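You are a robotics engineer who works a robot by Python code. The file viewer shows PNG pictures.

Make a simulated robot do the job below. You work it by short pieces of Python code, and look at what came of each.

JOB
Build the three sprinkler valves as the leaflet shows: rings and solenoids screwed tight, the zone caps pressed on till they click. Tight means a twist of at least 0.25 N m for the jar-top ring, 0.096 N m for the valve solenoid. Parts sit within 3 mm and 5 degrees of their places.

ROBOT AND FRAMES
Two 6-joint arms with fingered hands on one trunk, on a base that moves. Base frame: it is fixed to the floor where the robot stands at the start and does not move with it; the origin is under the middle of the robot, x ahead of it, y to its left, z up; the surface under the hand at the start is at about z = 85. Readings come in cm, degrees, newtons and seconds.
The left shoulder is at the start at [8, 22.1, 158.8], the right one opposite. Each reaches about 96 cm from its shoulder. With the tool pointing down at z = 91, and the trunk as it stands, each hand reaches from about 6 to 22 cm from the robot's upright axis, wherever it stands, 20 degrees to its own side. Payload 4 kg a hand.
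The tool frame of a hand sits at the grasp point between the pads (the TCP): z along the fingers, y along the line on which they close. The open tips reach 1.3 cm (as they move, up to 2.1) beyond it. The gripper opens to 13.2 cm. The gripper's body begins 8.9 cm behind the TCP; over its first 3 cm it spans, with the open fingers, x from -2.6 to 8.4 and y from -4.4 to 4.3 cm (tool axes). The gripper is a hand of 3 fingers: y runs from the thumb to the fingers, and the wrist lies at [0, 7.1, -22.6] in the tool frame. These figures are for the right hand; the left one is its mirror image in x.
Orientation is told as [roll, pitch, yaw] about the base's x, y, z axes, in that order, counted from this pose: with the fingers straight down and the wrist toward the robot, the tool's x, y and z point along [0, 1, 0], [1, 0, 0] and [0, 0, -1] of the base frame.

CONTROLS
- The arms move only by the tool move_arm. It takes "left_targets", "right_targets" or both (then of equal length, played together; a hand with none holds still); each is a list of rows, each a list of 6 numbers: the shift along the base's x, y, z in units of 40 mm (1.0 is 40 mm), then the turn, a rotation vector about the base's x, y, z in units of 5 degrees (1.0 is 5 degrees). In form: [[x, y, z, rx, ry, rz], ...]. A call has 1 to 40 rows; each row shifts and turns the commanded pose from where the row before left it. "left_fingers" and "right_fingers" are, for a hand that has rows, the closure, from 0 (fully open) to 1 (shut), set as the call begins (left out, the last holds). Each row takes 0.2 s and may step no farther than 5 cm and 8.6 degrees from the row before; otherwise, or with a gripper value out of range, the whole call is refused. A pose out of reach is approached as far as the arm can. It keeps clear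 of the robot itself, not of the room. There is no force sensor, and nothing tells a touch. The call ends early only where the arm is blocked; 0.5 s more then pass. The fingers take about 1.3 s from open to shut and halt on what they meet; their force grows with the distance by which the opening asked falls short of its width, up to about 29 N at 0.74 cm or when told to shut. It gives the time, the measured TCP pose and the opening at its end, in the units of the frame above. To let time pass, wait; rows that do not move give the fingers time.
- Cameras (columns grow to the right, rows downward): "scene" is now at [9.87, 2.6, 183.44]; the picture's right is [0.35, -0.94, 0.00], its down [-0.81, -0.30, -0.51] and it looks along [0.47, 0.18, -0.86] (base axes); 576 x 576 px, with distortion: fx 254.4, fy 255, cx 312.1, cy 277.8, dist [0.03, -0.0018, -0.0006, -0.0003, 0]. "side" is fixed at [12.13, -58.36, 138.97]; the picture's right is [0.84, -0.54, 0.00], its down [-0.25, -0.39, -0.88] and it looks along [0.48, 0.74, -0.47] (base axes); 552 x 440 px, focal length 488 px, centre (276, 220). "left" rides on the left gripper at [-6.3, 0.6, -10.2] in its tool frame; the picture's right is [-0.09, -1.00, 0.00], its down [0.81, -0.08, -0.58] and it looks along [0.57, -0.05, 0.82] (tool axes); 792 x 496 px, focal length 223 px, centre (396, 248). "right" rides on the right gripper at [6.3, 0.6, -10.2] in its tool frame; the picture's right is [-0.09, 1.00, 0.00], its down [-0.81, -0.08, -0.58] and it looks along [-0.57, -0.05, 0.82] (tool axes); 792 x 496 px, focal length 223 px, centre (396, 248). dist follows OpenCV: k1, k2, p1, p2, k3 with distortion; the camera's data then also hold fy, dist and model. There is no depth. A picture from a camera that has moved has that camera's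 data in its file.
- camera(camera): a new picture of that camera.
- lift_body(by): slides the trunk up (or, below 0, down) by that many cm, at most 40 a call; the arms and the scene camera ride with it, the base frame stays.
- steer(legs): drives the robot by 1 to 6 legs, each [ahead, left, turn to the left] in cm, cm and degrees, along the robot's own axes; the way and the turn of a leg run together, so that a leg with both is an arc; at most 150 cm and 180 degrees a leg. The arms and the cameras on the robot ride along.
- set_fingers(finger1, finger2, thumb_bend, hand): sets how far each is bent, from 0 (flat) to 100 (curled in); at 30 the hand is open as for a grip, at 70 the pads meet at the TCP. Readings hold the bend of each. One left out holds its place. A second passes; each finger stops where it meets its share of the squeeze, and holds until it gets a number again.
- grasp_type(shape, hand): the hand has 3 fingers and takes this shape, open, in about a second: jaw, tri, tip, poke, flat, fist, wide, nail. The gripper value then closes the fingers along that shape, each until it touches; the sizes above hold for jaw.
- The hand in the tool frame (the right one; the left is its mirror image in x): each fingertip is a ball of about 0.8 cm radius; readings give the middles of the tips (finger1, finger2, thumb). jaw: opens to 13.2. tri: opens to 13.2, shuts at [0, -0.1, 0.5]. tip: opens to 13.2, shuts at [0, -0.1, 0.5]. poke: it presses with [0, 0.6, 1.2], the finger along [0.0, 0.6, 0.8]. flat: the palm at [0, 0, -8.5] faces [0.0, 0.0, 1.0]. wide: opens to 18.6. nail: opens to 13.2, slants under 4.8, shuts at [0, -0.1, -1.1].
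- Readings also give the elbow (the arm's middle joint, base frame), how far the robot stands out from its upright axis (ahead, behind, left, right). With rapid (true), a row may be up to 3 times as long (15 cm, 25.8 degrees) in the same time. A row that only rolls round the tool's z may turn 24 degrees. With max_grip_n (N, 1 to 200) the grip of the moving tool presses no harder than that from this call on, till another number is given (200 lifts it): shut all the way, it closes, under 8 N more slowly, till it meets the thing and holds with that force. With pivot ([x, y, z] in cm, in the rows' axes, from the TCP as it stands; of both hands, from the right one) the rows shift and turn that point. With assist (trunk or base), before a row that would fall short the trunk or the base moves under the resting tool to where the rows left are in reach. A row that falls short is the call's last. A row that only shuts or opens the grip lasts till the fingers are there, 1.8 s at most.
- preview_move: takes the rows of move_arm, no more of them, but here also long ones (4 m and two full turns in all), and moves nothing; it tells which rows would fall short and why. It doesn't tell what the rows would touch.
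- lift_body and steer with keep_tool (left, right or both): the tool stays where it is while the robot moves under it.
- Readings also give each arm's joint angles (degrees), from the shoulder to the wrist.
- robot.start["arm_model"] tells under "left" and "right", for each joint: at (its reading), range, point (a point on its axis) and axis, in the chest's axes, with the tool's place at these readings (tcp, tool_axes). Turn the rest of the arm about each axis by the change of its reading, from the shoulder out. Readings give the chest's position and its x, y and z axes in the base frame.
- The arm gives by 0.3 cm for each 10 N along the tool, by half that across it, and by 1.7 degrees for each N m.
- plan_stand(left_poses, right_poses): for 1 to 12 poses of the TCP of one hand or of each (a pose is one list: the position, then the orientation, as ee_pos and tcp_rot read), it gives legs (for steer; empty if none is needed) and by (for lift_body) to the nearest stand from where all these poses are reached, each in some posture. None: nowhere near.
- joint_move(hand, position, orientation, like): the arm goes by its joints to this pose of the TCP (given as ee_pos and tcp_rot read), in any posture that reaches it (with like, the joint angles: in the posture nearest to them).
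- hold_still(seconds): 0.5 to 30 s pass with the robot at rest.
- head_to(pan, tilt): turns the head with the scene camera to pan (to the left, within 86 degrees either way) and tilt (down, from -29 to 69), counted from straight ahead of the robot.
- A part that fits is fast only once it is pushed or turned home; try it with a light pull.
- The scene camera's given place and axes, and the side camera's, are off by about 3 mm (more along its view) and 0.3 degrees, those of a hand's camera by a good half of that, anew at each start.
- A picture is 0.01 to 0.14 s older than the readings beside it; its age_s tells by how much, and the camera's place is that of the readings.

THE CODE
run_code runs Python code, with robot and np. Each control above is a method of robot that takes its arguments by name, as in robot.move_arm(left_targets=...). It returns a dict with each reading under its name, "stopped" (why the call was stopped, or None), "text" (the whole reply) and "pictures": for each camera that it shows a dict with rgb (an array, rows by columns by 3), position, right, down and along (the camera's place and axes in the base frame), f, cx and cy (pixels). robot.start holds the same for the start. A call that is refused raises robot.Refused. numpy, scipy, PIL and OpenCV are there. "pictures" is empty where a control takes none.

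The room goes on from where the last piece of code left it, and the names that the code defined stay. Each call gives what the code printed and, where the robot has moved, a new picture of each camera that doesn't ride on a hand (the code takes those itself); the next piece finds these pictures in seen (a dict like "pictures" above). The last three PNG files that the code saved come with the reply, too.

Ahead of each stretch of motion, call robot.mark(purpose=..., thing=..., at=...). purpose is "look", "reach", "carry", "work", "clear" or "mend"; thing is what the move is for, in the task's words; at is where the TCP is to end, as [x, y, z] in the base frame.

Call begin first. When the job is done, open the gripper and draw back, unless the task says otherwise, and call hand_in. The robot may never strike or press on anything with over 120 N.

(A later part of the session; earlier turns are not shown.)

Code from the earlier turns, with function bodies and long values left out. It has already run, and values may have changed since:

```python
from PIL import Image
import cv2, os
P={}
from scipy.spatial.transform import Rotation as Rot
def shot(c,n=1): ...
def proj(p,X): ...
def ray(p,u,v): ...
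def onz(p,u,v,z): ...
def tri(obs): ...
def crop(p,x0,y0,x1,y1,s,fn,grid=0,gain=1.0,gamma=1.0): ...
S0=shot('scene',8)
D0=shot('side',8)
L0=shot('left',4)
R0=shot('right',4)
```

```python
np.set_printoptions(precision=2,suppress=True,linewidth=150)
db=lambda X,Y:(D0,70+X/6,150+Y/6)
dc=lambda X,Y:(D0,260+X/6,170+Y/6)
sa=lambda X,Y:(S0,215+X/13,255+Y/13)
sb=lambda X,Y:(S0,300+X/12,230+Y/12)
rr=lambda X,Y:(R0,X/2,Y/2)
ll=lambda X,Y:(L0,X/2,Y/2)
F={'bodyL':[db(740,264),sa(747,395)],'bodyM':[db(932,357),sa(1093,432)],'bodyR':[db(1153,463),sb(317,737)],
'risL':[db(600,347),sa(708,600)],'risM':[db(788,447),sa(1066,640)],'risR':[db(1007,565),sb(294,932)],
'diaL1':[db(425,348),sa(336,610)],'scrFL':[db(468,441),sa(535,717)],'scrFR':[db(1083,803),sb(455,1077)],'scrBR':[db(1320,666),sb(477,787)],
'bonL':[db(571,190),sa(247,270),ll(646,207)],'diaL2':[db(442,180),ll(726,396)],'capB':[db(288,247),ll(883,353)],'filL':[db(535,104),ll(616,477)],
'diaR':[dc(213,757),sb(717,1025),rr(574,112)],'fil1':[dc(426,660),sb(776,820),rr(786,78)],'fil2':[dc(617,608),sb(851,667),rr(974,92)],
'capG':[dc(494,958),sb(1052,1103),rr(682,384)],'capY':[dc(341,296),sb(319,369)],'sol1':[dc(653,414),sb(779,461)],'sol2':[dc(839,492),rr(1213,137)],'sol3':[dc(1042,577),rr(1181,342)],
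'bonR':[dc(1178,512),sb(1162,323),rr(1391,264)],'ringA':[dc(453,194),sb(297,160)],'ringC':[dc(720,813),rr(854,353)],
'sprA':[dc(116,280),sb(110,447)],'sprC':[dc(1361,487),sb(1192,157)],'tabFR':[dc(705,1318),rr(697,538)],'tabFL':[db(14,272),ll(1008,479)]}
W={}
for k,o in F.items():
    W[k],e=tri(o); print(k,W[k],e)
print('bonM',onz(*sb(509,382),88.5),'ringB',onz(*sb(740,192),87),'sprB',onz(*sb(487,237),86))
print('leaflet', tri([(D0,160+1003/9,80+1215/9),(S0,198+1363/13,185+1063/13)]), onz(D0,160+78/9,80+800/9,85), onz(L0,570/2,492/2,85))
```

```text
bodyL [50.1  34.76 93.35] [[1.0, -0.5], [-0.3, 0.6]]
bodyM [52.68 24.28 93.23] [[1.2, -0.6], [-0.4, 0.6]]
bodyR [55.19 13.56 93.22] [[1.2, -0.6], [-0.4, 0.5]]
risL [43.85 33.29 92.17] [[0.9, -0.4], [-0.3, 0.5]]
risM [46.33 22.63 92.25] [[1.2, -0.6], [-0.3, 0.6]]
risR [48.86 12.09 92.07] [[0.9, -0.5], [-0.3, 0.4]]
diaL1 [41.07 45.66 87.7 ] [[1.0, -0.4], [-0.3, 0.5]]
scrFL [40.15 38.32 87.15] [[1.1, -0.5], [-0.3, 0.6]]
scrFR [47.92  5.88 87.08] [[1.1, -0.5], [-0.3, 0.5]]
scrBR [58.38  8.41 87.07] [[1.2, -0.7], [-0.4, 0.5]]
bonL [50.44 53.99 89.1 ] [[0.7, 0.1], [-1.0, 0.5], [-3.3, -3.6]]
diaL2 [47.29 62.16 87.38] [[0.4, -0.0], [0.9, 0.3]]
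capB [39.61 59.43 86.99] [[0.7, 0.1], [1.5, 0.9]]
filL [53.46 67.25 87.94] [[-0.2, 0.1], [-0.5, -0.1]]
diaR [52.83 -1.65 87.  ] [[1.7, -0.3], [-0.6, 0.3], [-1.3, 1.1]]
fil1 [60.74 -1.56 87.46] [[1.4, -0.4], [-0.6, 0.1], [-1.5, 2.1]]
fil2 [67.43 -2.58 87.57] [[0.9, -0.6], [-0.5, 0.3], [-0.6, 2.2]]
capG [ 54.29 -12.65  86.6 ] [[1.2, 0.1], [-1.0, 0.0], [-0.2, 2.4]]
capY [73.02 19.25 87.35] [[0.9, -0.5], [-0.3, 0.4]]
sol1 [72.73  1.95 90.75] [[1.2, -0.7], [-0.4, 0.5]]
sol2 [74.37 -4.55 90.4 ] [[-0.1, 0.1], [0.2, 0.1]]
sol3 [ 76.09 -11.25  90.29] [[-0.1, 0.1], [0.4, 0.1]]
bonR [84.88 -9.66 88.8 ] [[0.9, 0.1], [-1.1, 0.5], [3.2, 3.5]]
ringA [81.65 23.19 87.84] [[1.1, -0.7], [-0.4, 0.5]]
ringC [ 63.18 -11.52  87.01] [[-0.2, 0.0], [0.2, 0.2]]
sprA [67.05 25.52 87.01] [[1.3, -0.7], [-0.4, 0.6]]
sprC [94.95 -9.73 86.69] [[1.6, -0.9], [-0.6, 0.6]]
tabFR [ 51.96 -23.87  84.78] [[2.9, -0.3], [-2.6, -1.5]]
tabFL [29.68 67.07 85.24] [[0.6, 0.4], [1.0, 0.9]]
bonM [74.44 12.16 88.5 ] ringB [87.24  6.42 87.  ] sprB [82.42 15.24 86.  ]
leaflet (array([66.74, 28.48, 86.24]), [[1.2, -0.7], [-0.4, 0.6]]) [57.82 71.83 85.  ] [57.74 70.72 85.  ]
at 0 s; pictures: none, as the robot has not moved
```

```python
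AM=robot.start['arm_model']
B0=np.array([[0,1,0],[1,0,0],[0,0,-1.]]).T
def R_of(rpy): return Rot.from_euler('xyz',rpy,degrees=True).as_matrix()@B0
def rpy_of(R): return Rot.from_matrix(R@B0.T).as_euler('xyz',degrees=True)
def rodr(a,t):
    K=np.array([[0,-a[2],a[1]],[a[2],0,-a[0]],[-a[1],a[0],0]]); return np.eye(3)+np.sin(t)*K+(1-np.cos(t))*K@K
JI=[0,1,3,4,5,6]
def fk(h,q,full=False):
    m=AM[h]; R=np.eye(3); t=np.zeros(3); ax=[];pt=[]
    for i in JI:
        a=np.array(m['axis'][i]); a=a/np.linalg.norm(a); p=np.array(m['point'][i])
        ax.append(R@a); pt.append(R@p+t)
        Ri=rodr(a,np.radians(q[i]-m['at'][i])); t=t+R@(p-Ri@p); R=R@Ri
    P_=R@np.array(m['tcp'])+t; RR=R@np.array(m['tool_axes']).T
    return (P_,RR,ax,pt) if full else (P_,RR)
def ik(h,P_,RR,q0,it=40):
    q=np.array(q0,float)
    for k in range(it):
        p,R,ax,pt=fk(h,q,True)
        e=np.r_[P_-p, 20*Rot.from_matrix(RR@R.T).as_rotvec()]
        if np.linalg.norm(e)<0.01: return q,True
        J=np.array([np.r_[np.cross(a,p-x),20*a] for a,x in zip(ax,pt)]).T
        d=J.T@np.linalg.solve(J@J.T+0.05*np.eye(6),e); d=np.degrees(d); d*=min(1,25/np.abs(d).max())
        q[JI]+=d
    return q,False
def margin(h,q):
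    r=np.array(AM[h]['range']); return min(min(q[i]-r[i,0],r[i,1]-q[i]) for i in JI)
def chest(base,drop):
    x,y,th=base; return np.array([x+0.3,y+0.1,158.86-drop]),rodr(np.array([0,0,1.]),np.radians(th))
def sweep(h,pos,base,drop,yaws,q0=None):
    c,Rc=chest(base,drop); q=np.array(AM[h]['at']) if q0 is None else q0; out=[]
    for y in yaws:
        q2,ok=ik(h,Rc.T@(np.array(pos)-c),Rc.T@R_of([0,0,y]),q)
        if ok:q=q2
        out.append((y,ok,q2.copy()))
    return out
U=np.array([np.cos(np.radians(13.5)),np.sin(np.radians(13.5)),0]);V=np.array([-U[1],U[0],0])
base=(*(14*U+7*V)[:2],13.5)
print(base)
for drop in (0,20):
  for h,k in (('right','bodyM'),):
    for sg in (1,-1):
        print(drop,h,k,sg)
        for y,ok,q in sweep(h,W[k],base,drop,np.arange(0,361,20)*sg+13.5): print('  ',y,ok,q[JI].round(0),round(margin(h,q)))
print('base front',[onz(S0,u,v,z)@U for u,v,z in [(320,400,20),(320,400,30),(297,391,25)]], onz(S0,350,412,25),onz(S0,297,391,25))
```

```text
(np.float64(11.979061338576134), np.float64(10.07482453676641), 13.5)
0 right bodyM 1
   13.5 True [ -32.   20.   60.   22. -114.   35.] 1
   33.5 True [ -35.   22.   57.   11. -118.   17.] -3
   53.5 True [ -38.   23.   56.   -2. -119.   -3.] -4
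   73.5 True [ -40.   22.   58.  -14. -117.  -22.] -2
   93.5 True [ -43.   20.   61.  -25. -113.  -40.] 2
   113.5 True [ -45.   16.   66.  -33. -105.  -58.] 10
   133.5 True [-46.  12.  72. -38. -96. -74.] 19
   153.5 True [-46.   8.  77. -40. -84. -90.] 31
   173.5 True [ -46.    4.   82.  -38.  -72. -107.] 43
   193.5 True [ -44.    1.   85.  -31.  -60. -127.] 45
   213.5 True [ -40.   -1.   88.  -17.  -50. -153.] 19
   233.5 True [ -37.   -1.   88.    3.  -47. -185.] -13
   253.5 True [ -33.   -0.   87.   22.  -52. -215.] -43
   273.5 True [ -30.    2.   85.   34.  -63. -239.] -67
   293.5 True [ -28.    5.   81.   39.  -75. -258.] -86
   313.5 True [ -28.    9.   76.   40.  -88. -275.] -103
   333.5 True [ -29.   13.   70.   37.  -99. -291.] -119
   353.5 True [ -30.   17.   65.   31. -108. -307.] -135
   373.5 True [ -32.   20.   60.   22. -114. -325.] -153
0 right bodyM -1
   13.5 True [ -32.   20.   60.   22. -114.   35.] 1
   -6.5 True [ -30.   17.   65.   31. -108.   53.] 7
   -26.5 True [-29.  13.  70.  37. -99.  69.] 16
   -46.5 True [-28.   9.  76.  40. -88.  85.] 27
   -66.5 True [-28.   5.  81.  39. -75. 102.] 40
   -86.5 True [-30.   2.  85.  34. -63. 121.] 51
   -106.5 True [-33.  -0.  87.  22. -52. 145.] 27
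   -126.5 True [-37.  -1.  88.   3. -47. 175.] -3
   -146.5 True [-40.  -1.  88. -17. -50. 207.] -35
   -166.5 True [-44.   1.  85. -31. -60. 233.] -61
   -186.5 True [-46.   4.  82. -38. -72. 253.] -81
   -206.5 True [-46.   8.  77. -40. -84. 270.] -98
   -226.5 True [-46.  12.  72. -38. -96. 286.] -114
   -246.5 True [ -45.   16.   66.  -33. -105.  302.] -130
   -266.5 True [ -43.   20.   61.  -25. -113.  320.] -148
   -286.5 True [ -40.   22.   58.  -14. -117.  338.] -166
   -306.5 True [ -38.   23.   56.   -2. -119.  357.] -185
   -326.5 True [ -35.   22.   57.   11. -118.  377.] -205
   -346.5 True [ -32.   20.   60.   22. -114.  395.] -223
20 right bodyM 1
   13.5 True [ -32.   21.   93.   36. -144.   56.] -29
   33.5 True [ -35.   22.   91.   20. -151.   29.] -36
   53.5 True [ -38.   23.   90.   -3. -153.   -5.] -38
   73.5 True [ -40.   22.   91.  -25. -149.  -37.] -34
   93.5 True [ -43.   20.   94.  -39. -142.  -62.] -27
   113.5 True [ -45.   18.   98.  -45. -132.  -81.] -17
   133.5 True [ -46.   15.  102.  -46. -121.  -97.] -6
   153.5 True [ -46.   11.  107.  -43. -109. -112.] 6
   173.5 True [ -46.    8.  111.  -36.  -98. -127.] 17
   193.5 True [ -44.    5.  115.  -26.  -89. -143.] 26
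   213.5 True [ -40.    3.  117.  -13.  -83. -162.] 10
   233.5 True [ -37.    3.  118.    2.  -81. -183.] -11
   253.5 True [ -33.    3.  117.   17.  -84. -203.] -31
   273.5 True [ -30.    6.  114.   29.  -91. -221.] -49
   293.5 True [ -28.    9.  110.   38. -101. -238.] -66
   313.5 True [ -28.   12.  106.   44. -112. -252.] -80
   333.5 True [ -29.   16.  101.   46. -124. -267.] -95
   353.5 True [ -30.   19.   97.   44. -134. -284.] -112
   373.5 True [ -32.   21.   93.   36. -144. -304.] -132
20 right bodyM -1
   13.5 True [ -32.   21.   93.   36. -144.   56.] -29
   -6.5 True [ -30.   19.   97.   44. -134.   76.] -19
   -26.5 True [ -29.   16.  101.   46. -124.   93.] -9
   -46.5 True [ -28.   12.  106.   44. -112.  108.] 3
   -66.5 True [ -28.    9.  110.   38. -101.  122.] 14
   -86.5 True [-30.   6. 114.  29. -91. 139.] 24
   -106.5 True [-33.   3. 117.  17. -84. 157.] 15
   -126.5 True [-37.   3. 118.   2. -81. 177.] -5
   -146.5 True [-40.   3. 117. -13. -83. 198.] -26
   -166.5 True [-44.   5. 115. -26. -89. 217.] -45
   -186.5 True [-46.   8. 111. -36. -98. 233.] -61
   -206.5 True [ -46.   11.  107.  -43. -109.  248.] -76
   -226.5 True [ -46.   15.  102.  -46. -121.  263.] -91
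   -246.5 True [ -45.   18.   98.  -45. -132.  279.] -107
   -266.5 True [ -43.   20.   94.  -39. -142.  298.] -126
   -286.5 True [ -40.   22.   91.  -25. -149.  323.] -151
   -306.5 True [ -38.   23.   90.   -3. -153.  355.] -183
   -326.5 True [ -35.   22.   91.   20. -151.  389.] -217
   -346.5 True [ -32.   21.   93.   36. -144.  416.] -244
base front [np.float64(24.567478789433693), np.float64(23.68867129254901), np.float64(27.106961606335528)] [ 24.31 -14.24  25.  ] [23.81 16.95 25.  ]
at 0 s; pictures: none, as the robot has not moved
```

```python
W['bonM']=onz(*sb(509,382),88.9); W['ringB']=onz(*sb(740,192),87.5); W['sprB']=onz(*sb(487,237),86.8)
uv=lambda p:np.array([p@U,p@V,p[2]])
# leaflet top-right corner
n=np.cross(ray(D0,271.4,215),ray(D0,303,126.5)); d=ray(S0,305.8,200.2); t=((D0['position']-S0['position'])@n)/(d@n)
print('leaflet TR',uv(S0['position']+t*d),'BR',uv(np.array([66.74,28.48,86.24])),'BL',uv(np.array([57.8,71.2,85])))
print('hose',[uv(onz(S0,u,v,2)) for u,v in [(210,345),(208,385),(200,405)]],'wheels',uv(onz(S0,242,353,2)),uv(onz(S0,366,371,2)))
def ranges(h,pos,base,drop,mg=4):
    c,Rc=chest(base,drop); out=[]
    s=1 if h=='right' else -1
    q=np.array(AM[h]['at']); Pp=Rc.T@(np.array(pos)-c)
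    seeds={'right':np.array([-20,10,0,80,30,-70,110.]),'left':np.array([20,10,0,80,-30,-70,-110.])}
    q=seeds[h]; good=[]
    for y in np.arange(-150,250,10):
        q2,ok=ik(h,Pp,Rc.T@R_of([0,0,s*y+base[2]]),q,25)
        if ok: q=q2
        if ok and margin(h,q2)>mg and q2[3]>25: good.append(y)
    segs=[]
    for y in good:
        if segs and y-segs[-1][1]==10: segs[-1][1]=y
        else: segs.append([y,y])
    return [tuple(sorted((int(s*a),int(s*b)))) for a,b in segs]
for bu,bv,drop in ((20,5,8),(24,5,5)):
    base=(*(bu*U+bv*V)[:2],13.5); print('stand',bu,bv,drop)
    for h,ks in (('right',['bodyL','bodyM','bodyR','diaR','capG','sol3','sprC','sprA','ringA','ringB']),('left',['filL','diaL1','bodyL','bodyM','risR'])):
        for k in ks:
            p=W[k].copy(); p[2]=86 if p[2]<90 else p[2]
            print('  ',h,k,uv(p),ranges(h,p,base,drop),ranges(h,p+[0,0,12],base,drop))
```

```text
leaflet TR [ 85.54  11.88 112.9 ] BR [71.54 12.11 86.24] BL [72.82 55.74 85.  ]
hose [array([51.89, 78.47,  2.  ]), array([26.33, 71.14,  2.  ]), array([14.49, 72.23,  2.  ])] wheels [49.06 54.49  2.  ] [ 47.51 -32.09   2.  ]
stand 20 5 8
   right bodyL [56.83 22.11 93.35] [(-110, -20), (130, 220)] [(-110, -50), (150, 220)]
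   right bodyM [56.89 11.31 93.23] [(-120, -40), (130, 210)] [(-120, -60), (150, 210)]
   right bodyR [56.83  0.3  93.22] [(-140, -50), (120, 200)] [(-130, -80), (140, 200)]
   right diaR [ 50.99 -13.94  86.  ] [(-150, -60), (80, 180)] [(-150, -90), (110, 180)]
   right capG [ 49.84 -24.97  86.  ] [(-150, -90), (50, 150)] [(-150, -120), (80, 150)]
   right sol3 [ 71.36 -28.71  90.29] [(-150, -90), (60, 150)] [(-150, -110), (80, 150)]
   right sprC [ 90.06 -31.62  86.  ] [(180, 190)] [(-150, -100)]
   right sprA [71.15  9.17 86.  ] [(-140, 20), (40, 200)] [(-130, -50), (110, 200)]
   right ringA [84.81  3.49 86.  ] [(-150, -100), (210, 240)] [(-150, -40), (80, 190)]
   right ringB [ 85.93 -14.05  86.  ] [(-150, -100), (200, 240)] [(-150, -60), (70, 170)]
   left filL [67.68 52.92 86.  ] [] []
   left diaL1 [50.59 34.81 86.  ] [] []
   left bodyL [56.83 22.11 93.35] [] []
   left bodyM [56.89 11.31 93.23] [] []
   left risR [50.34  0.35 92.07] [(140, 150)] [(150, 150)]
stand 24 5 5
   right bodyL [56.83 22.11 93.35] [(-110, -10), (130, 220)] [(-110, -40), (150, 220)]
   right bodyM [56.89 11.31 93.23] [(-120, -30), (130, 220)] [(-120, -50), (150, 210)]
   right bodyR [56.83  0.3  93.22] [(-130, -50), (120, 200)] [(-130, -70), (140, 200)]
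   right diaR [ 50.99 -13.94  86.  ] [(-150, -50), (70, 180)] [(-150, -80), (100, 180)]
   right capG [ 49.84 -24.97  86.  ] [(-150, -80), (40, 150)] [(-150, -120), (70, 150)]
   right sol3 [ 71.36 -28.71  90.29] [(-150, -80), (50, 150)] [(-150, -110), (80, 150)]
   right sprC [ 90.06 -31.62  86.  ] [(-150, -150), (180, 210)] [(-150, -80)]
   right sprA [71.15  9.17 86.  ] [(-130, 200)] [(-130, -50), (110, 200)]
   right ringA [84.81  3.49 86.  ] [(-150, -90), (210, 240)] [(-140, -30)]
   right ringB [ 85.93 -14.05  86.  ] [(-150, -80), (90, 170)] [(-150, -60), (70, 170)]
   left filL [67.68 52.92 86.  ] [] []
   left diaL1 [50.59 34.81 86.  ] [] []
   left bodyL [56.83 22.11 93.35] [] []
   left bodyM [56.89 11.31 93.23] [] []
   left risR [50.34  0.35 92.07] [(140, 150)] [(140, 150)]
at 0 s; pictures: none, as the robot has not moved
```

```python
LOG=[]
def brief(r):
    s=f"t={r['time_s']} stopped={r['stopped']}"
    for h in ('left','right'):
        s+=f"\n {h}: {r[h+'_ee_pos']} {r[h+'_tcp_rot']} w={r[h+'_gripper_width']} q={r[h+'_joint angles']}"
    s+=f"\n base {r['robot x, y, heading']} chest {r['chest position']}"
    print(s)
robot.mark(purpose='reach',thing='filter screens (stand at the table)',at=[77.4,12.7,98.5])
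r=robot.steer(legs=[[17.15,7.1,13.6]])
ST=r; brief(r); print(r['text'])
R1=shot('right',4); L1=shot('left',4); S1=shot('scene',4); D1=shot('side',4)
crop(R1,0,0,792,496,2,'r.png',50,1.2); crop(L1,0,0,792,496,2,'l.png',50,1.2)
```

```text
t=2.5 stopped=None
 left: [44.7, 77.15, 98.7] [-0.1, 0.0, 13.6] w=13.16 q=[40.9, 32.3, 0.0, 51.2, -27.2, -113.3, -45.1]
 right: [76.72, 12.61, 98.56] [-0.1, 0.0, 13.4] w=13.22 q=[-10.7, 40.7, 0.0, 36.2, 7.6, -115.9, 11.6]
 base [15.65, 8.7, 13.7] chest [16.11, 9.29, 158.74]
time_s: 2.5
left_ee_pos: [44.7, 77.15, 98.7]
left_tcp_rot: [-0.1, 0.0, 13.6]
left_gripper_width: 13.16
left_shape: jaw
left_bend: [30.0, 30.0, 30.0]
left_fingertips: [[-1.25, 7.42, 0.48], [1.19, 7.41, 0.49], [0.03, -7.48, 0.37]]
left_joint angles: [40.9, 32.3, 0.0, 51.2, -27.2, -113.3, -45.1]
left_elbow: [31.72, 51.46, 129.21]
right_ee_pos: [76.72, 12.61, 98.56]
right_tcp_rot: [-0.1, 0.0, 13.4]
right_gripper_width: 13.22
right_shape: jaw
right_bend: [30.0, 30.0, 30.0]
right_fingertips: [[1.2, 7.41, 0.54], [-1.2, 7.3, 0.51], [0.0, -7.57, 0.47]]
right_joint angles: [-10.7, 40.7, 0.0, 36.2, 7.6, -115.9, 11.6]
right_elbow: [53.56, 0.69, 132.74]
trunk travel left (down, up): [-84.0, 0.0]
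robot x, y, heading: [15.65, 8.7, 13.7]
stands out: [73.1, 29.0, 64.9, 30.3]
chest position: [16.11, 9.29, 158.74]
chest axes: [[0.972, 0.2348, -0.0028], [-0.2348, 0.972, -0.0011], [0.0025, 0.0018, 1.0]]
head pan, tilt: [20.5, 59.5]
at 2 s; pictures: scene, side, r.png, l.png
```

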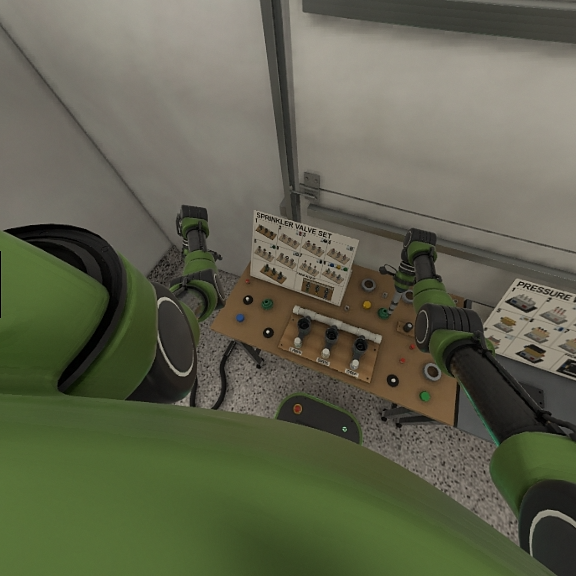

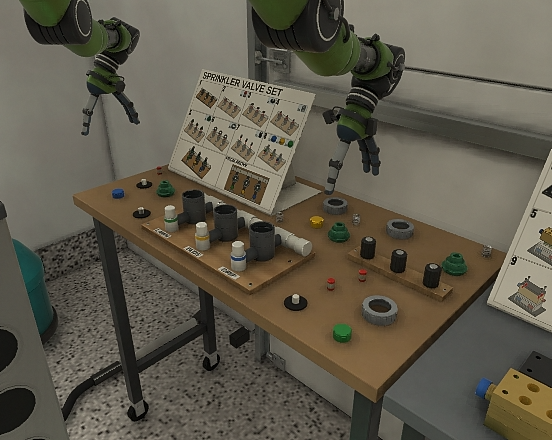

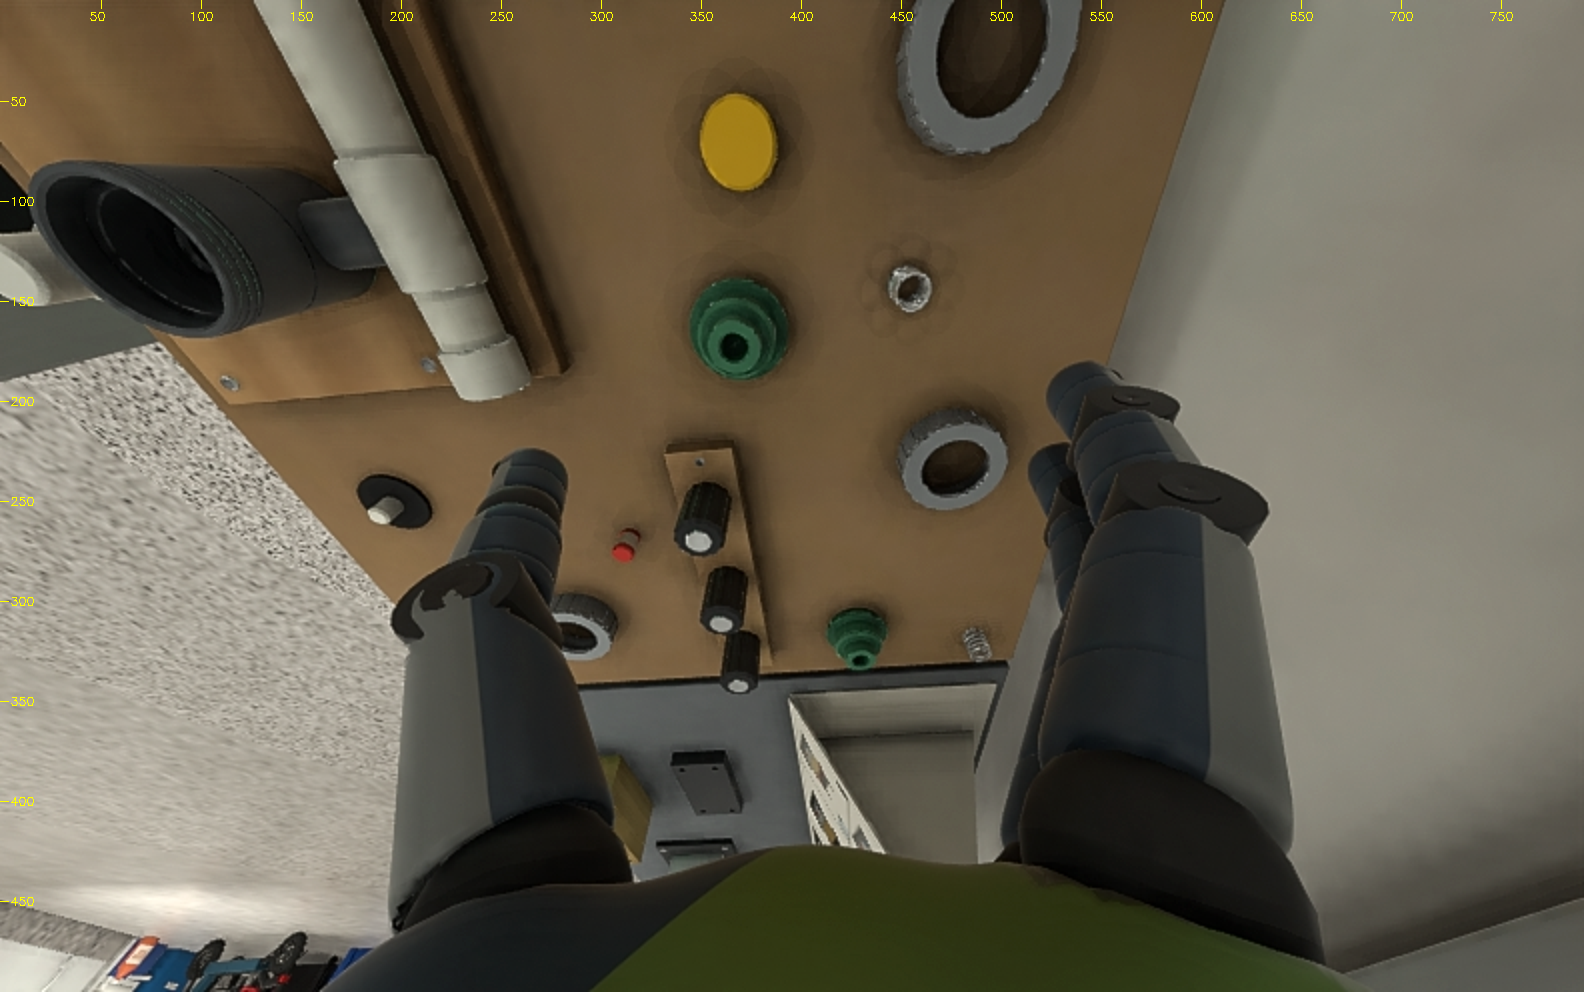

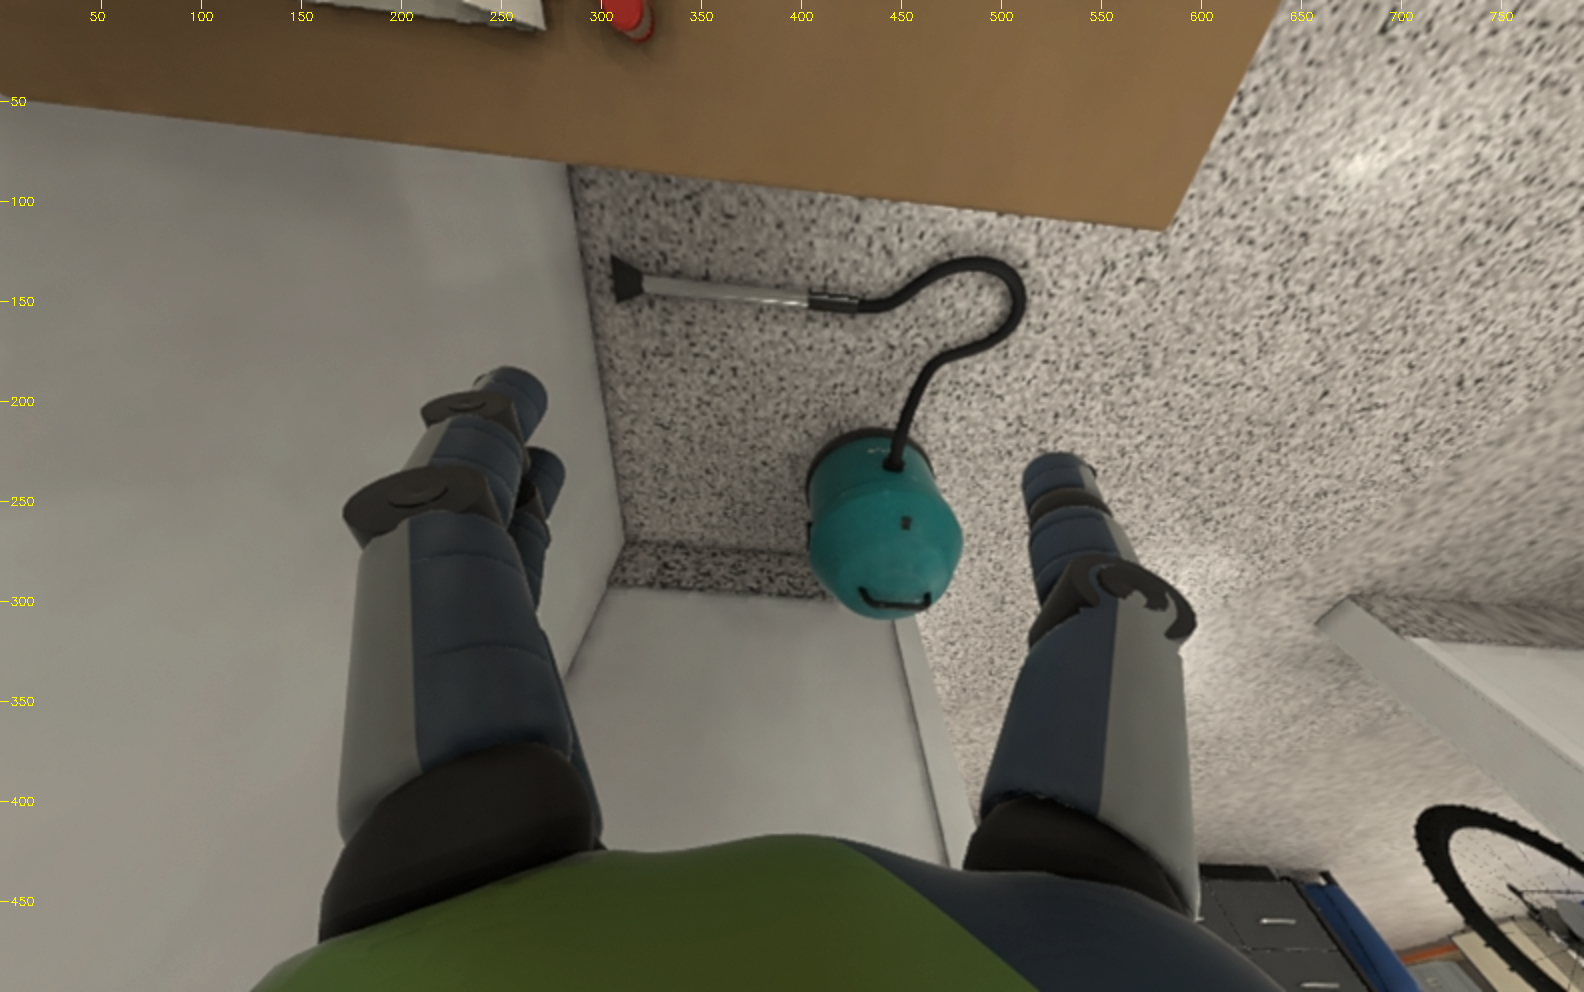

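```python
R1=shot('right',12); D1=shot('side',12); S1=shot('scene',12)
crop(R1,0,60,200,210,7,'a.png',20,1.8,0.55)
crop(D1,190,65,320,150,11,'b.png',20,1.3)
crop(S1,280,300,390,390,12,'c.png',10,1.6,0.6)
```

```text
at 2 s; pictures: a.png, b.png, c.png
```

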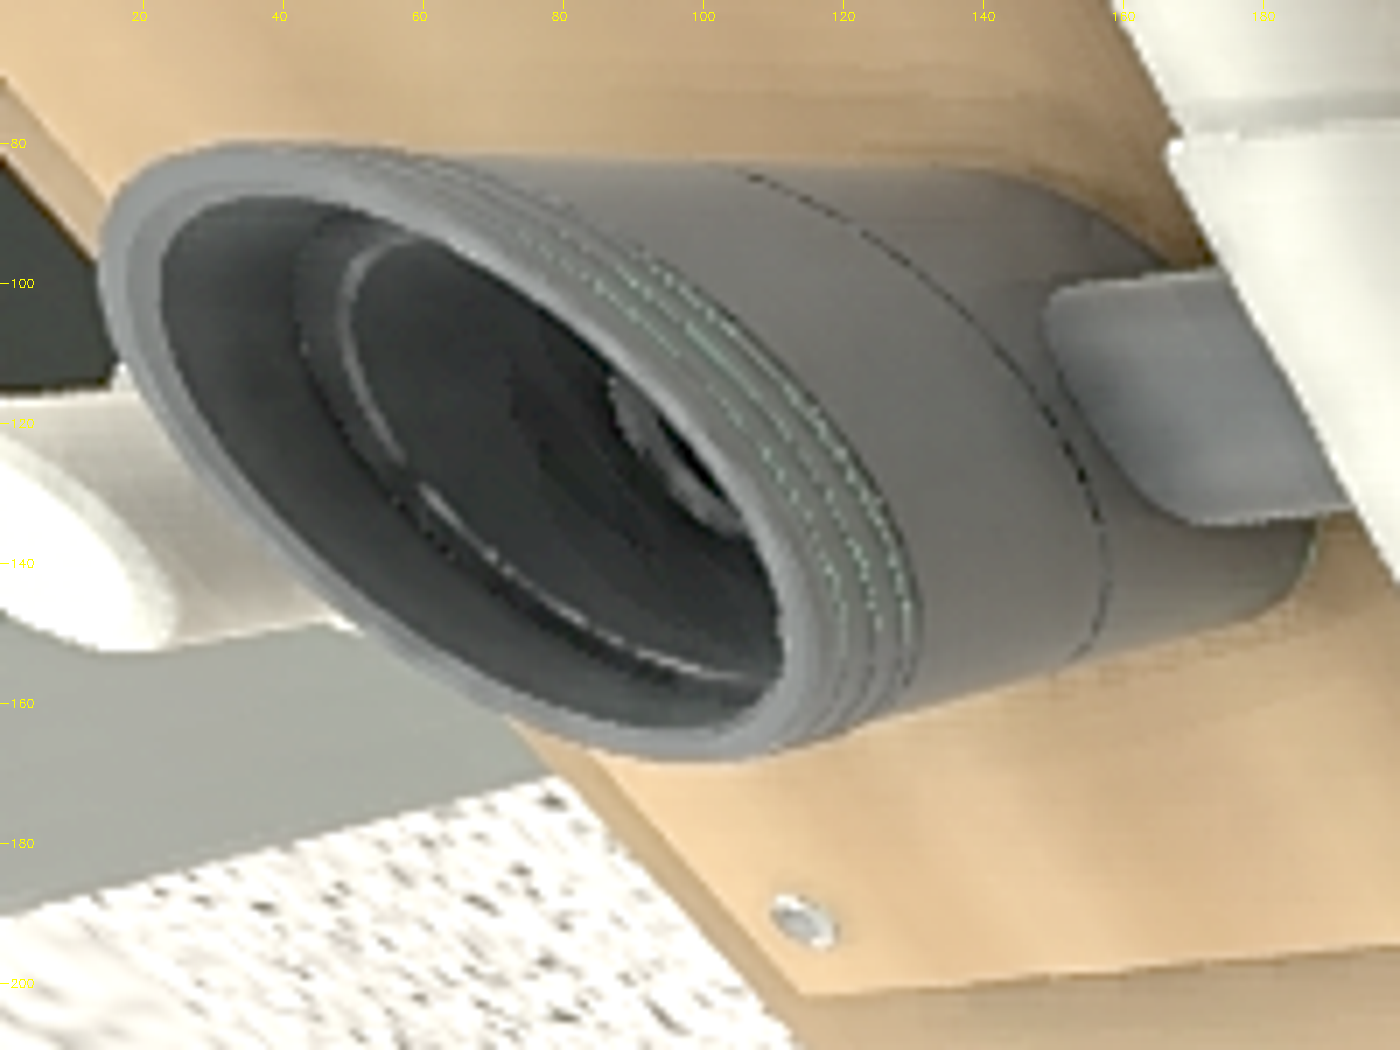

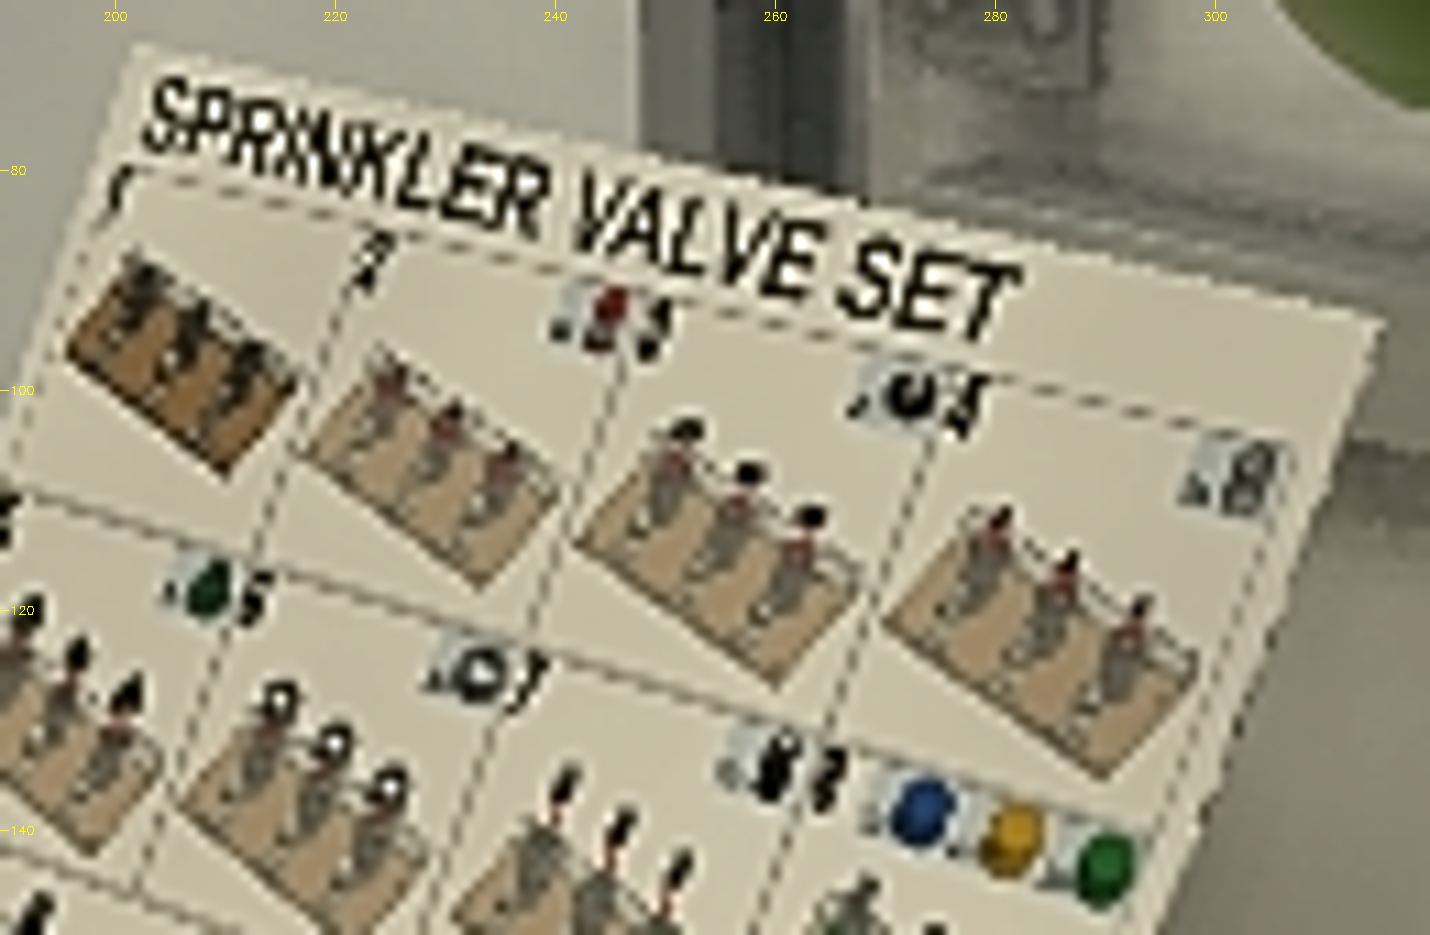

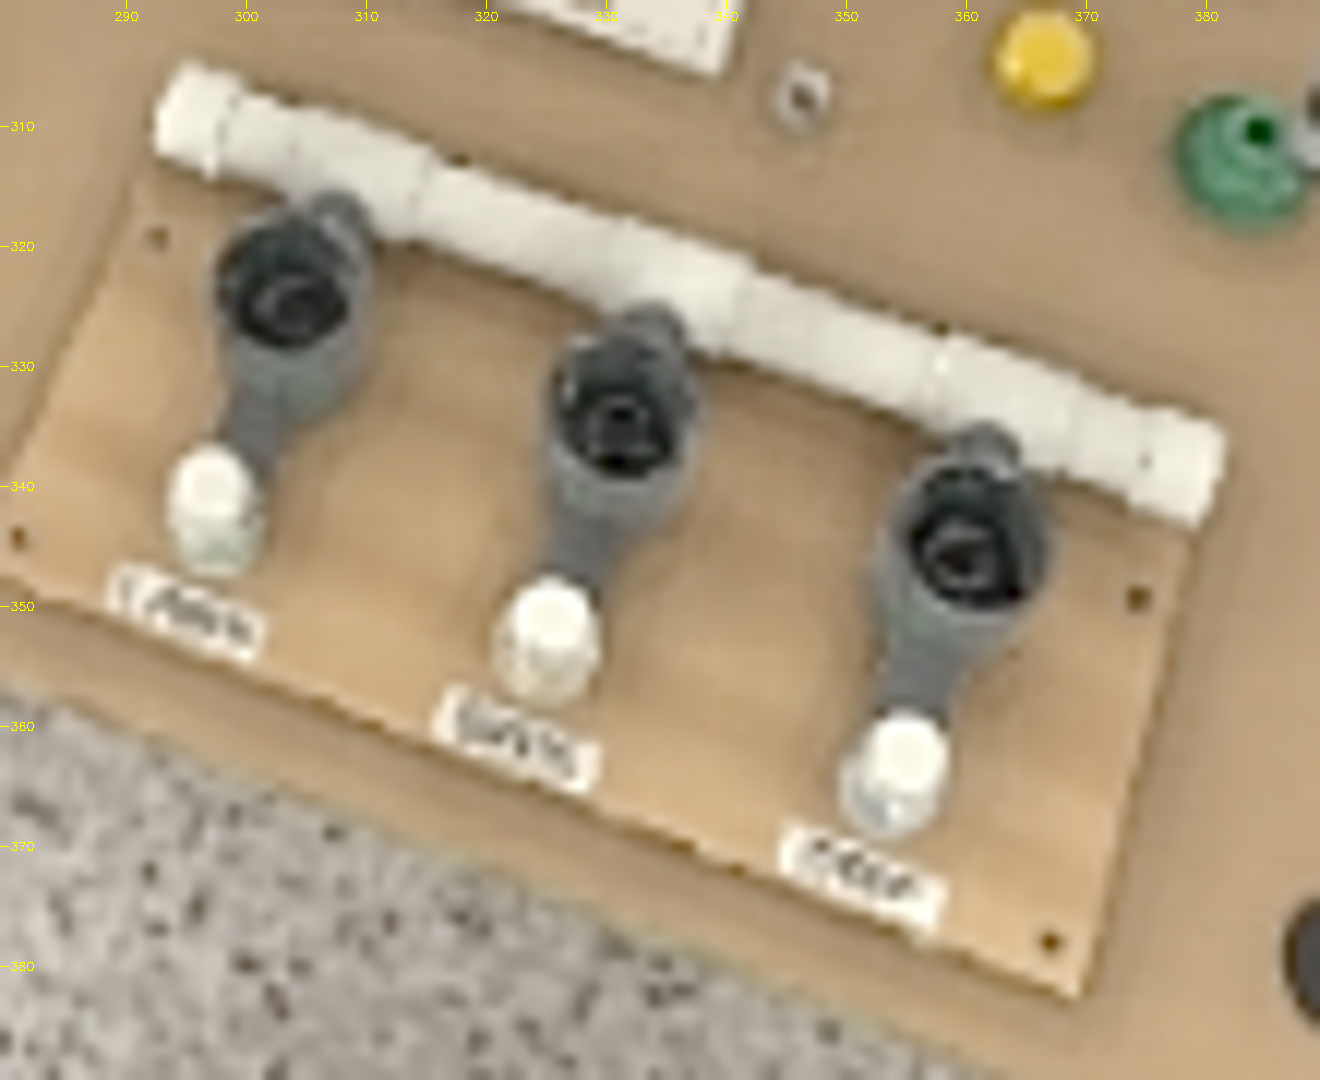

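```python
from scipy.optimize import least_squares
def onzs(p,pts,z): return np.array([onz(p,u,v,z) for u,v in pts])
def fitc(Pxy):
    A=np.c_[2*Pxy[:,:2],np.ones(len(Pxy))]; s=np.linalg.lstsq(A,(Pxy[:,:2]**2).sum(1),rcond=None)[0]
    c=s[:2]; r=np.sqrt(s[2]+c@c); return c,r,np.linalg.norm(Pxy[:,:2]-c,axis=1)-r
def fitzr(p,pts,c,z0):
    f=lambda x:np.linalg.norm(onzs(p,pts,x[0])[:,:2]-c,axis=1)-x[1]
    s=least_squares(f,[z0,1.5]); return s.x,s.fun
cv=lambda pts,x0,y0,s:[(x0+X/s,y0+Y/s) for X,Y in pts]
rim=cv([(160,290),(185,220),(260,197),(380,215),(500,280),(620,370),(720,490),(780,620),(770,700),(680,728),(560,700),(420,620),(290,510),(200,400)],0,60,7)
for z in (92.5,93):
    c,r_,e=fitc(onzs(R1,rim,z)); print(z,c,r_,e)
    print(' outer',np.linalg.norm(onzs(R1,cv([(98,270),(130,190),(250,143),(130,380),(230,515),(380,650),(550,735),(700,762)],0,60,7),z)[:,:2]-c,axis=1))
    for nm,pts in dict(lip=[(345,320),(355,270),(410,240),(365,400),(430,495),(500,560),(600,630),(700,670)],junc=[(297,300),(310,370),(410,510),(520,610),(640,675)],so=[(610,400),(625,445),(680,500),(730,533)],si=[(655,420),(680,462),(715,492)],floor=[(510,370),(530,440),(590,520)],seam=[(745,175),(860,230),(980,325),(1080,465),(1107,570),(1080,655)]).items():
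        print(' ',nm,*fitzr(R1,cv(pts,0,60,7),c,91))
r1=lambda X,Y:(R1,X/2,Y/2)
for k,o in dict(diaR=[rr(574,112),r1(379,516)],fil2=[rr(974,92),r1(623,552)],sol2=[rr(1213,137),r1(721,624)],sol3=[rr(1181,342),r1(737,685)],bonR=[rr(1391,264),r1(860,660)]).items():
    print(k,*tri(o),W[k])
for k,o in dict(capY=[dc(341,296),r1(738,142)],scrFR=[db(1083,803),r1(229,383)],scrBR=[db(1320,666),r1(429,365)],sol1=[dc(653,414),r1(698,540)]).items():
    print(k,*tri(o),W[k])
```

```text
92.5 [55.16 14.03] 2.1423169801777084 [ 0.06  0.05  0.01  0.02 -0.05 -0.04 -0.07  0.01  0.1   0.05 -0.01 -0.09 -0.07  0.02]
 outer [2.59 2.5  2.52 2.66 2.67 2.72 2.61 2.53]
  lip [91.58  1.88] [-0.01  0.01 -0.02  0.01  0.01 -0.02  0.01  0.02]
  junc [91.64  2.16] [-0.02  0.02 -0.03  0.02 -0.  ]
  so [90.59  0.8 ] [ 0.03  0.02 -0.04 -0.01]
  si [108.78  21.16] [ 0. -0.  0.]
  floor [91.16  1.09] [-0.   -0.04  0.04]
  seam [89.31  2.49] [-0.02 -0.03  0.01  0.01 -0.    0.04]
93 [55.8  14.18] 2.0765210041251865 [ 0.06  0.05  0.01  0.02 -0.05 -0.04 -0.07  0.01  0.1   0.05 -0.01 -0.09 -0.07  0.02]
 outer [2.51 2.42 2.44 2.58 2.59 2.64 2.53 2.45]
  lip [92.11  1.82] [-0.01  0.01 -0.02  0.01  0.01 -0.02  0.01  0.02]
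  junc [92.16  2.09] [-0.01  0.02 -0.03  0.02 -0.  ]
  so [91.15  0.77] [ 0.03  0.02 -0.04 -0.01]
  si [90.92  0.63] [ 0.03  0.   -0.04]
  floor [91.7   1.06] [-0.   -0.04  0.04]
  seam [89.91  2.41] [-0.02 -0.03  0.01  0.01 -0.    0.04]
diaR [52.78 -1.52 86.71] [[-1.0, -0.6], [0.7, 0.2]] [52.83 -1.65 87.  ]
fil2 [67.63 -2.36 86.84] [[-0.7, -0.5], [0.4, 0.3]] [67.43 -2.58 87.57]
sol2 [74.56 -4.54 90.13] [[0.1, 0.1], [-0.0, -0.0]] [74.37 -4.55 90.4 ]
sol3 [ 76.1  -11.25  90.16] [[-0.6, -0.3], [0.2, 0.3]] [ 76.09 -11.25  90.29]
bonR [85.06 -9.5  88.33] [[0.5, 0.2], [-0.1, -0.2]] [84.88 -9.66 88.8 ]
capY [73.46 20.03 86.73] [[0.3, 0.1], [-0.6, -0.8]] [73.02 19.25 87.35]
scrFR [48.09  6.48 86.5 ] [[0.3, 0.2], [-0.9, -0.3]] [47.92  5.88 87.08]
scrBR [58.6   8.97 86.5 ] [[0.5, 0.2], [-1.1, -0.6]] [58.38  8.41 87.07]
sol1 [72.96  2.48 90.26] [[0.0, 0.0], [-0.0, 0.0]] [72.73  1.95 90.75]
at 2 s; pictures: none, as the robot has not moved
```

```python
HD=13.5
def st_pose(h,r=None):
    r=r or ST; return np.array(r[h+'_ee_pos'],float),R_of(r[h+'_tcp_rot'])
CMD={h:list(st_pose(h)) for h in ('left','right')}
YAW={'left':13.6,'right':13.4}
def chaikin(Wp,cut):
    # round the corners of a polyline (x,y,z,yaw) with quadratic Beziers, cut in cm
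    out=[Wp[0]]
    for i in range(1,len(Wp)-1):
        a,b,c=Wp[i-1],Wp[i],Wp[i+1]
        la=max(np.linalg.norm((b-a)[:3]),1e-6); lc=max(np.linalg.norm((c-b)[:3]),1e-6)
        p=b+(a-b)*min(0.5,cut/la); q=b+(c-b)*min(0.5,cut/lc)
        for t in np.linspace(0,1,9): out.append((1-t)**2*p+2*t*(1-t)*b+t*t*q)
    out.append(Wp[-1]); return np.array(out)
def plan(h,wps,v=3.5,w=8.0,cut=2.5,n=None,ease=True,vend=None):
    """wps: (x,y,z,yaw[,roll,pitch]) waypoints -> list of poses, one per row"""
    p0,R0_=CMD[h]; e=rpy_of(R0_); y0=YAW[h]+((e[2]-YAW[h]+180)%360-180)
    Wp=np.array([[*p0,y0,e[0],e[1]]]+[list(x)+[0]*(6-len(x)) for x in wps],float)
    C=chaikin(Wp,cut); d=np.diff(C,axis=0)
    ds=np.maximum(np.linalg.norm(d[:,:3],axis=1)/v,np.linalg.norm(d[:,3:],axis=1)/w)+1e-9
    s=np.r_[0,np.cumsum(ds)]; T=s[-1]
    if n is None: n=max(1,int(np.ceil(T+(1.2 if ease and T>1 else 0))))
    wt=np.ones(n)
    if ease and n>=3: wt[0]=0.55; wt[-1]=0.35; wt[-2]=0.8 if n>3 else 1
    ts=np.cumsum(wt)/wt.sum()*T
    return [np.array([np.interp(t,s,C[:,k]) for k in range(6)]) for t in ts]
def rows_of(h,poses):
    p,R=CMD[h]; rows=[]
    for x in poses:
        R2=R_of([x[4],x[5],x[3]])
        rows.append([*((x[:3]-p)/4),*(np.degrees(Rot.from_matrix(R2@R.T).as_rotvec())/5)]); p,R=x[:3],R2
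    return [[float(a) for a in r_] for r_ in rows]
def check(h,poses,dz=0,verbose=False):
    c=np.array(ST['chest position'])+[0,0,dz]; Rc=np.array(ST['chest axes']).T; q=np.array(ST[h+'_joint angles']); worst=(999,)
    for i,x in enumerate(poses):
        q,ok=ik(h,Rc.T@(x[:3]-c),Rc.T@R_of([x[4],x[5],x[3]]),q); m=min(margin(h,q),q[3]-18) if ok else -99
        if verbose: print(i,x,q[JI].round(0),round(m,1))
        if m<worst[0]: worst=(round(m,1),i,q[JI].round(0))
    return worst,q[JI].round(0)
def run(left=None,right=None,lf=None,rf=None,quiet=False,**kw):
    global ST
    P_={'left':left,'right':right}; n=max(len(x) for x in P_.values() if x is not None); a=dict(kw)
    for h,x in P_.items():
        if x is not None:
            x=list(x)+[x[-1]]*(n-len(x)); P_[h]=x; a[h+'_targets']=rows_of(h,x)
    if lf is not None:a['left_fingers']=lf
    if rf is not None:a['right_fingers']=rf
    r=robot.move_arm(**a); ST=r; LOG.append(r['text'])
    for h,x in P_.items():
        if x is None: continue
        x=x[-1]; CMD[h]=[x[:3].copy(),R_of([x[4],x[5],x[3]])]; YAW[h]=x[3]
        p,R=st_pose(h)
        if not quiet or r['stopped']: print(f"t={r['time_s']} {h} at {p} rot {r[h+'_tcp_rot']} err {p-x[:3]} {np.degrees(Rot.from_matrix(R@CMD[h][1].T).as_rotvec())} w={r[h+'_gripper_width']} q={r[h+'_joint angles']} chest z {r['chest position'][2]}")
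    if r['stopped']: print('STOPPED',r['stopped']); print(r['text'][:600])
    return r
pl=plan('left',[(53.3,67.4,92.5,HD-120)])
pr=plan('right',[(74,8,97,HD+45,0,-4),(70,1.5,95.5,HD+105,0,0),(67.6,-2.4,92.5,HD+150)])
print(check('left',pl,verbose=True)); print(check('right',pr,verbose=True))
```

```text
0 [45.   76.81 98.48  9.39 -0.1   0.  ] [  40.   32.   50.  -29. -111.  -48.] 3.9
1 [45.55 76.19 98.09  1.74 -0.09  0.  ] [  39.   31.   53.  -31. -109.  -54.] 6.5
2 [46.1  75.57 97.69 -5.91 -0.08  0.  ] [  37.   29.   55.  -34. -106.  -60.] 9.4
3 [ 46.64  74.95  97.3  -13.56  -0.08   0.  ] [  36.   27.   57.  -36. -102.  -65.] 12.6
4 [ 47.19  74.32  96.9  -21.21  -0.07   0.  ] [ 34.  25.  59. -37. -99. -70.] 16.0
5 [ 47.74  73.7   96.51 -28.86  -0.06   0.  ] [ 33.  23.  62. -39. -95. -76.] 19.7
6 [ 48.29  73.08  96.11 -36.51  -0.06   0.  ] [ 32.  22.  64. -40. -91. -81.] 23.6
7 [ 48.84  72.46  95.72 -44.16  -0.05   0.  ] [ 31.  20.  66. -40. -87. -86.] 27.7
8 [ 49.38  71.84  95.32 -51.8   -0.05   0.  ] [ 30.  18.  67. -40. -83. -91.] 31.9
9 [ 49.93  71.22  94.93 -59.45  -0.04   0.  ] [ 29.  17.  69. -40. -79. -97.] 36.3
10 [ 50.48  70.6   94.53 -67.1   -0.03   0.  ] [  29.   15.   70.  -39.  -74. -102.] 40.8
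11 [ 51.03  69.98  94.14 -74.75  -0.03   0.  ] [  28.   14.   72.  -38.  -70. -108.] 45.3
12 [ 51.57  69.36  93.74 -82.4   -0.02   0.  ] [  28.   12.   73.  -36.  -65. -114.] 49.8
13 [ 52.12  68.74  93.35 -90.05  -0.01   0.  ] [  27.   11.   74.  -34.  -61. -121.] 51.5
14 [ 52.67  68.11  92.95 -97.7   -0.01   0.  ] [  27.   10.   74.  -31.  -57. -128.] 44.4
15 [  53.11   67.62   92.64 -103.82   -0.      0.  ] [  27.   10.   75.  -28.  -53. -134.] 38.2
16 [  53.3   67.4   92.5 -106.5    0.     0. ] [  27.    9.   75.  -26.  -52. -137.] 35.3
((np.float64(3.9), 0, array([  40.,   32.,   50.,  -29., -111.,  -48.])), array([  27.,    9.,   75.,  -26.,  -52., -137.]))
0 [76.45 12.16 98.41 17.8  -0.09 -0.39] [ -11.   41.   34.    5. -115.    7.] -0.1
1 [75.97 11.34 98.13 25.81 -0.07 -1.1 ] [ -11.   38.   40.   -1. -117.   -1.] -2.0
2 [75.49 10.52 97.85 33.82 -0.05 -1.81] [ -12.   35.   45.   -6. -118.   -9.] -2.9
3 [75.    9.7  97.58 41.83 -0.04 -2.49] [ -12.   32.   50.  -11. -118.  -18.] -2.9
4 [74.51  8.87 97.32 49.85 -0.02 -2.97] [ -12.   29.   54.  -16. -117.  -27.] -2.1
5 [74.01  8.03 97.07 57.88 -0.01 -3.22] [ -12.   27.   58.  -21. -116.  -36.] -0.6
6 [73.49  7.18 96.83 65.92 -0.   -3.2 ] [ -12.   24.   62.  -25. -114.  -44.] 1.5
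7 [72.97  6.32 96.62 73.95 -0.   -2.93] [ -13.   22.   65.  -29. -111.  -52.] 4.0
8 [72.43  5.46 96.41 81.98  0.   -2.43] [ -13.   19.   68.  -32. -108.  -60.] 7.0
9 [71.9   4.59 96.21 90.    0.   -1.9 ] [ -13.   16.   72.  -35. -104.  -68.] 10.5
10 [71.37  3.72 96.01 98.02  0.   -1.37] [ -13.   14.   75.  -37. -100.  -75.] 14.6
11 [ 70.84   2.87  95.78 106.04   0.    -0.88] [-13.  11.  78. -39. -96. -82.] 19.1
12 [ 70.34   2.04  95.49 114.07   0.    -0.49] [-12.   8.  81. -40. -91. -88.] 24.2
13 [ 69.85   1.26  95.12 122.1    0.    -0.23] [-12.   5.  84. -40. -85. -95.] 29.7
14 [ 69.39   0.51  94.68 130.14   0.    -0.07] [ -11.    3.   86.  -39.  -79. -102.] 35.5
15 [ 68.95  -0.2   94.19 138.18   0.    -0.  ] [ -10.    0.   88.  -38.  -73. -109.] 41.7
16 [ 68.52  -0.9   93.65 146.22   0.     0.  ] [  -8.   -2.   90.  -35.  -67. -116.] 47.9
17 [ 68.09  -1.6   93.12 154.26   0.     0.  ] [  -6.   -4.   91.  -32.  -61. -125.] 46.9
18 [ 67.75  -2.16  92.69 160.69   0.     0.  ] [  -5.   -5.   92.  -28.  -56. -133.] 39.2
19 [ 67.6  -2.4  92.5 163.5   0.    0. ] [  -4.   -6.   92.  -26.  -54. -137.] 35.5
((np.float64(-2.9), 2, array([ -12.,   35.,   45.,   -6., -118.,   -9.])), array([  -4.,   -6.,   92.,  -26.,  -54., -137.]))
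at 2 s; pictures: none, as the robot has not moved
```

```python
pr=plan('right',[(78.3,11,97.5,HD+25,0,-4),(77,7,96.5,HD+65,0,-3),(71,1.0,95.5,HD+115,0,0),(67.6,-2.4,92.5,HD+150)])
print(check('right',pr),len(pr))
pl=plan('left',[(53.3,67.4,92.5,HD-120)],n=len(pr))
print(robot.preview_move(left_targets=rows_of('left',pl),right_targets=rows_of('right',pr))['text'])
```

```text
((np.float64(1.7), 0, array([ -11.,   43.,   31.,    5., -113.,    7.])), array([  -4.,   -6.,   92.,  -26.,  -54., -137.])) 21
every row is in reach
left fingertips at the last pose, as now bent (base frame): [[50.1, 60.7, 92.2], [52.4, 60.0, 92.2], [55.5, 74.6, 92.3]]
right fingertips at the last pose, as now bent (base frame): [[60.0, -1.5, 92.1], [60.6, 0.8, 92.1], [74.6, -4.6, 92.2]]
at 2 s; pictures: scene, side
```

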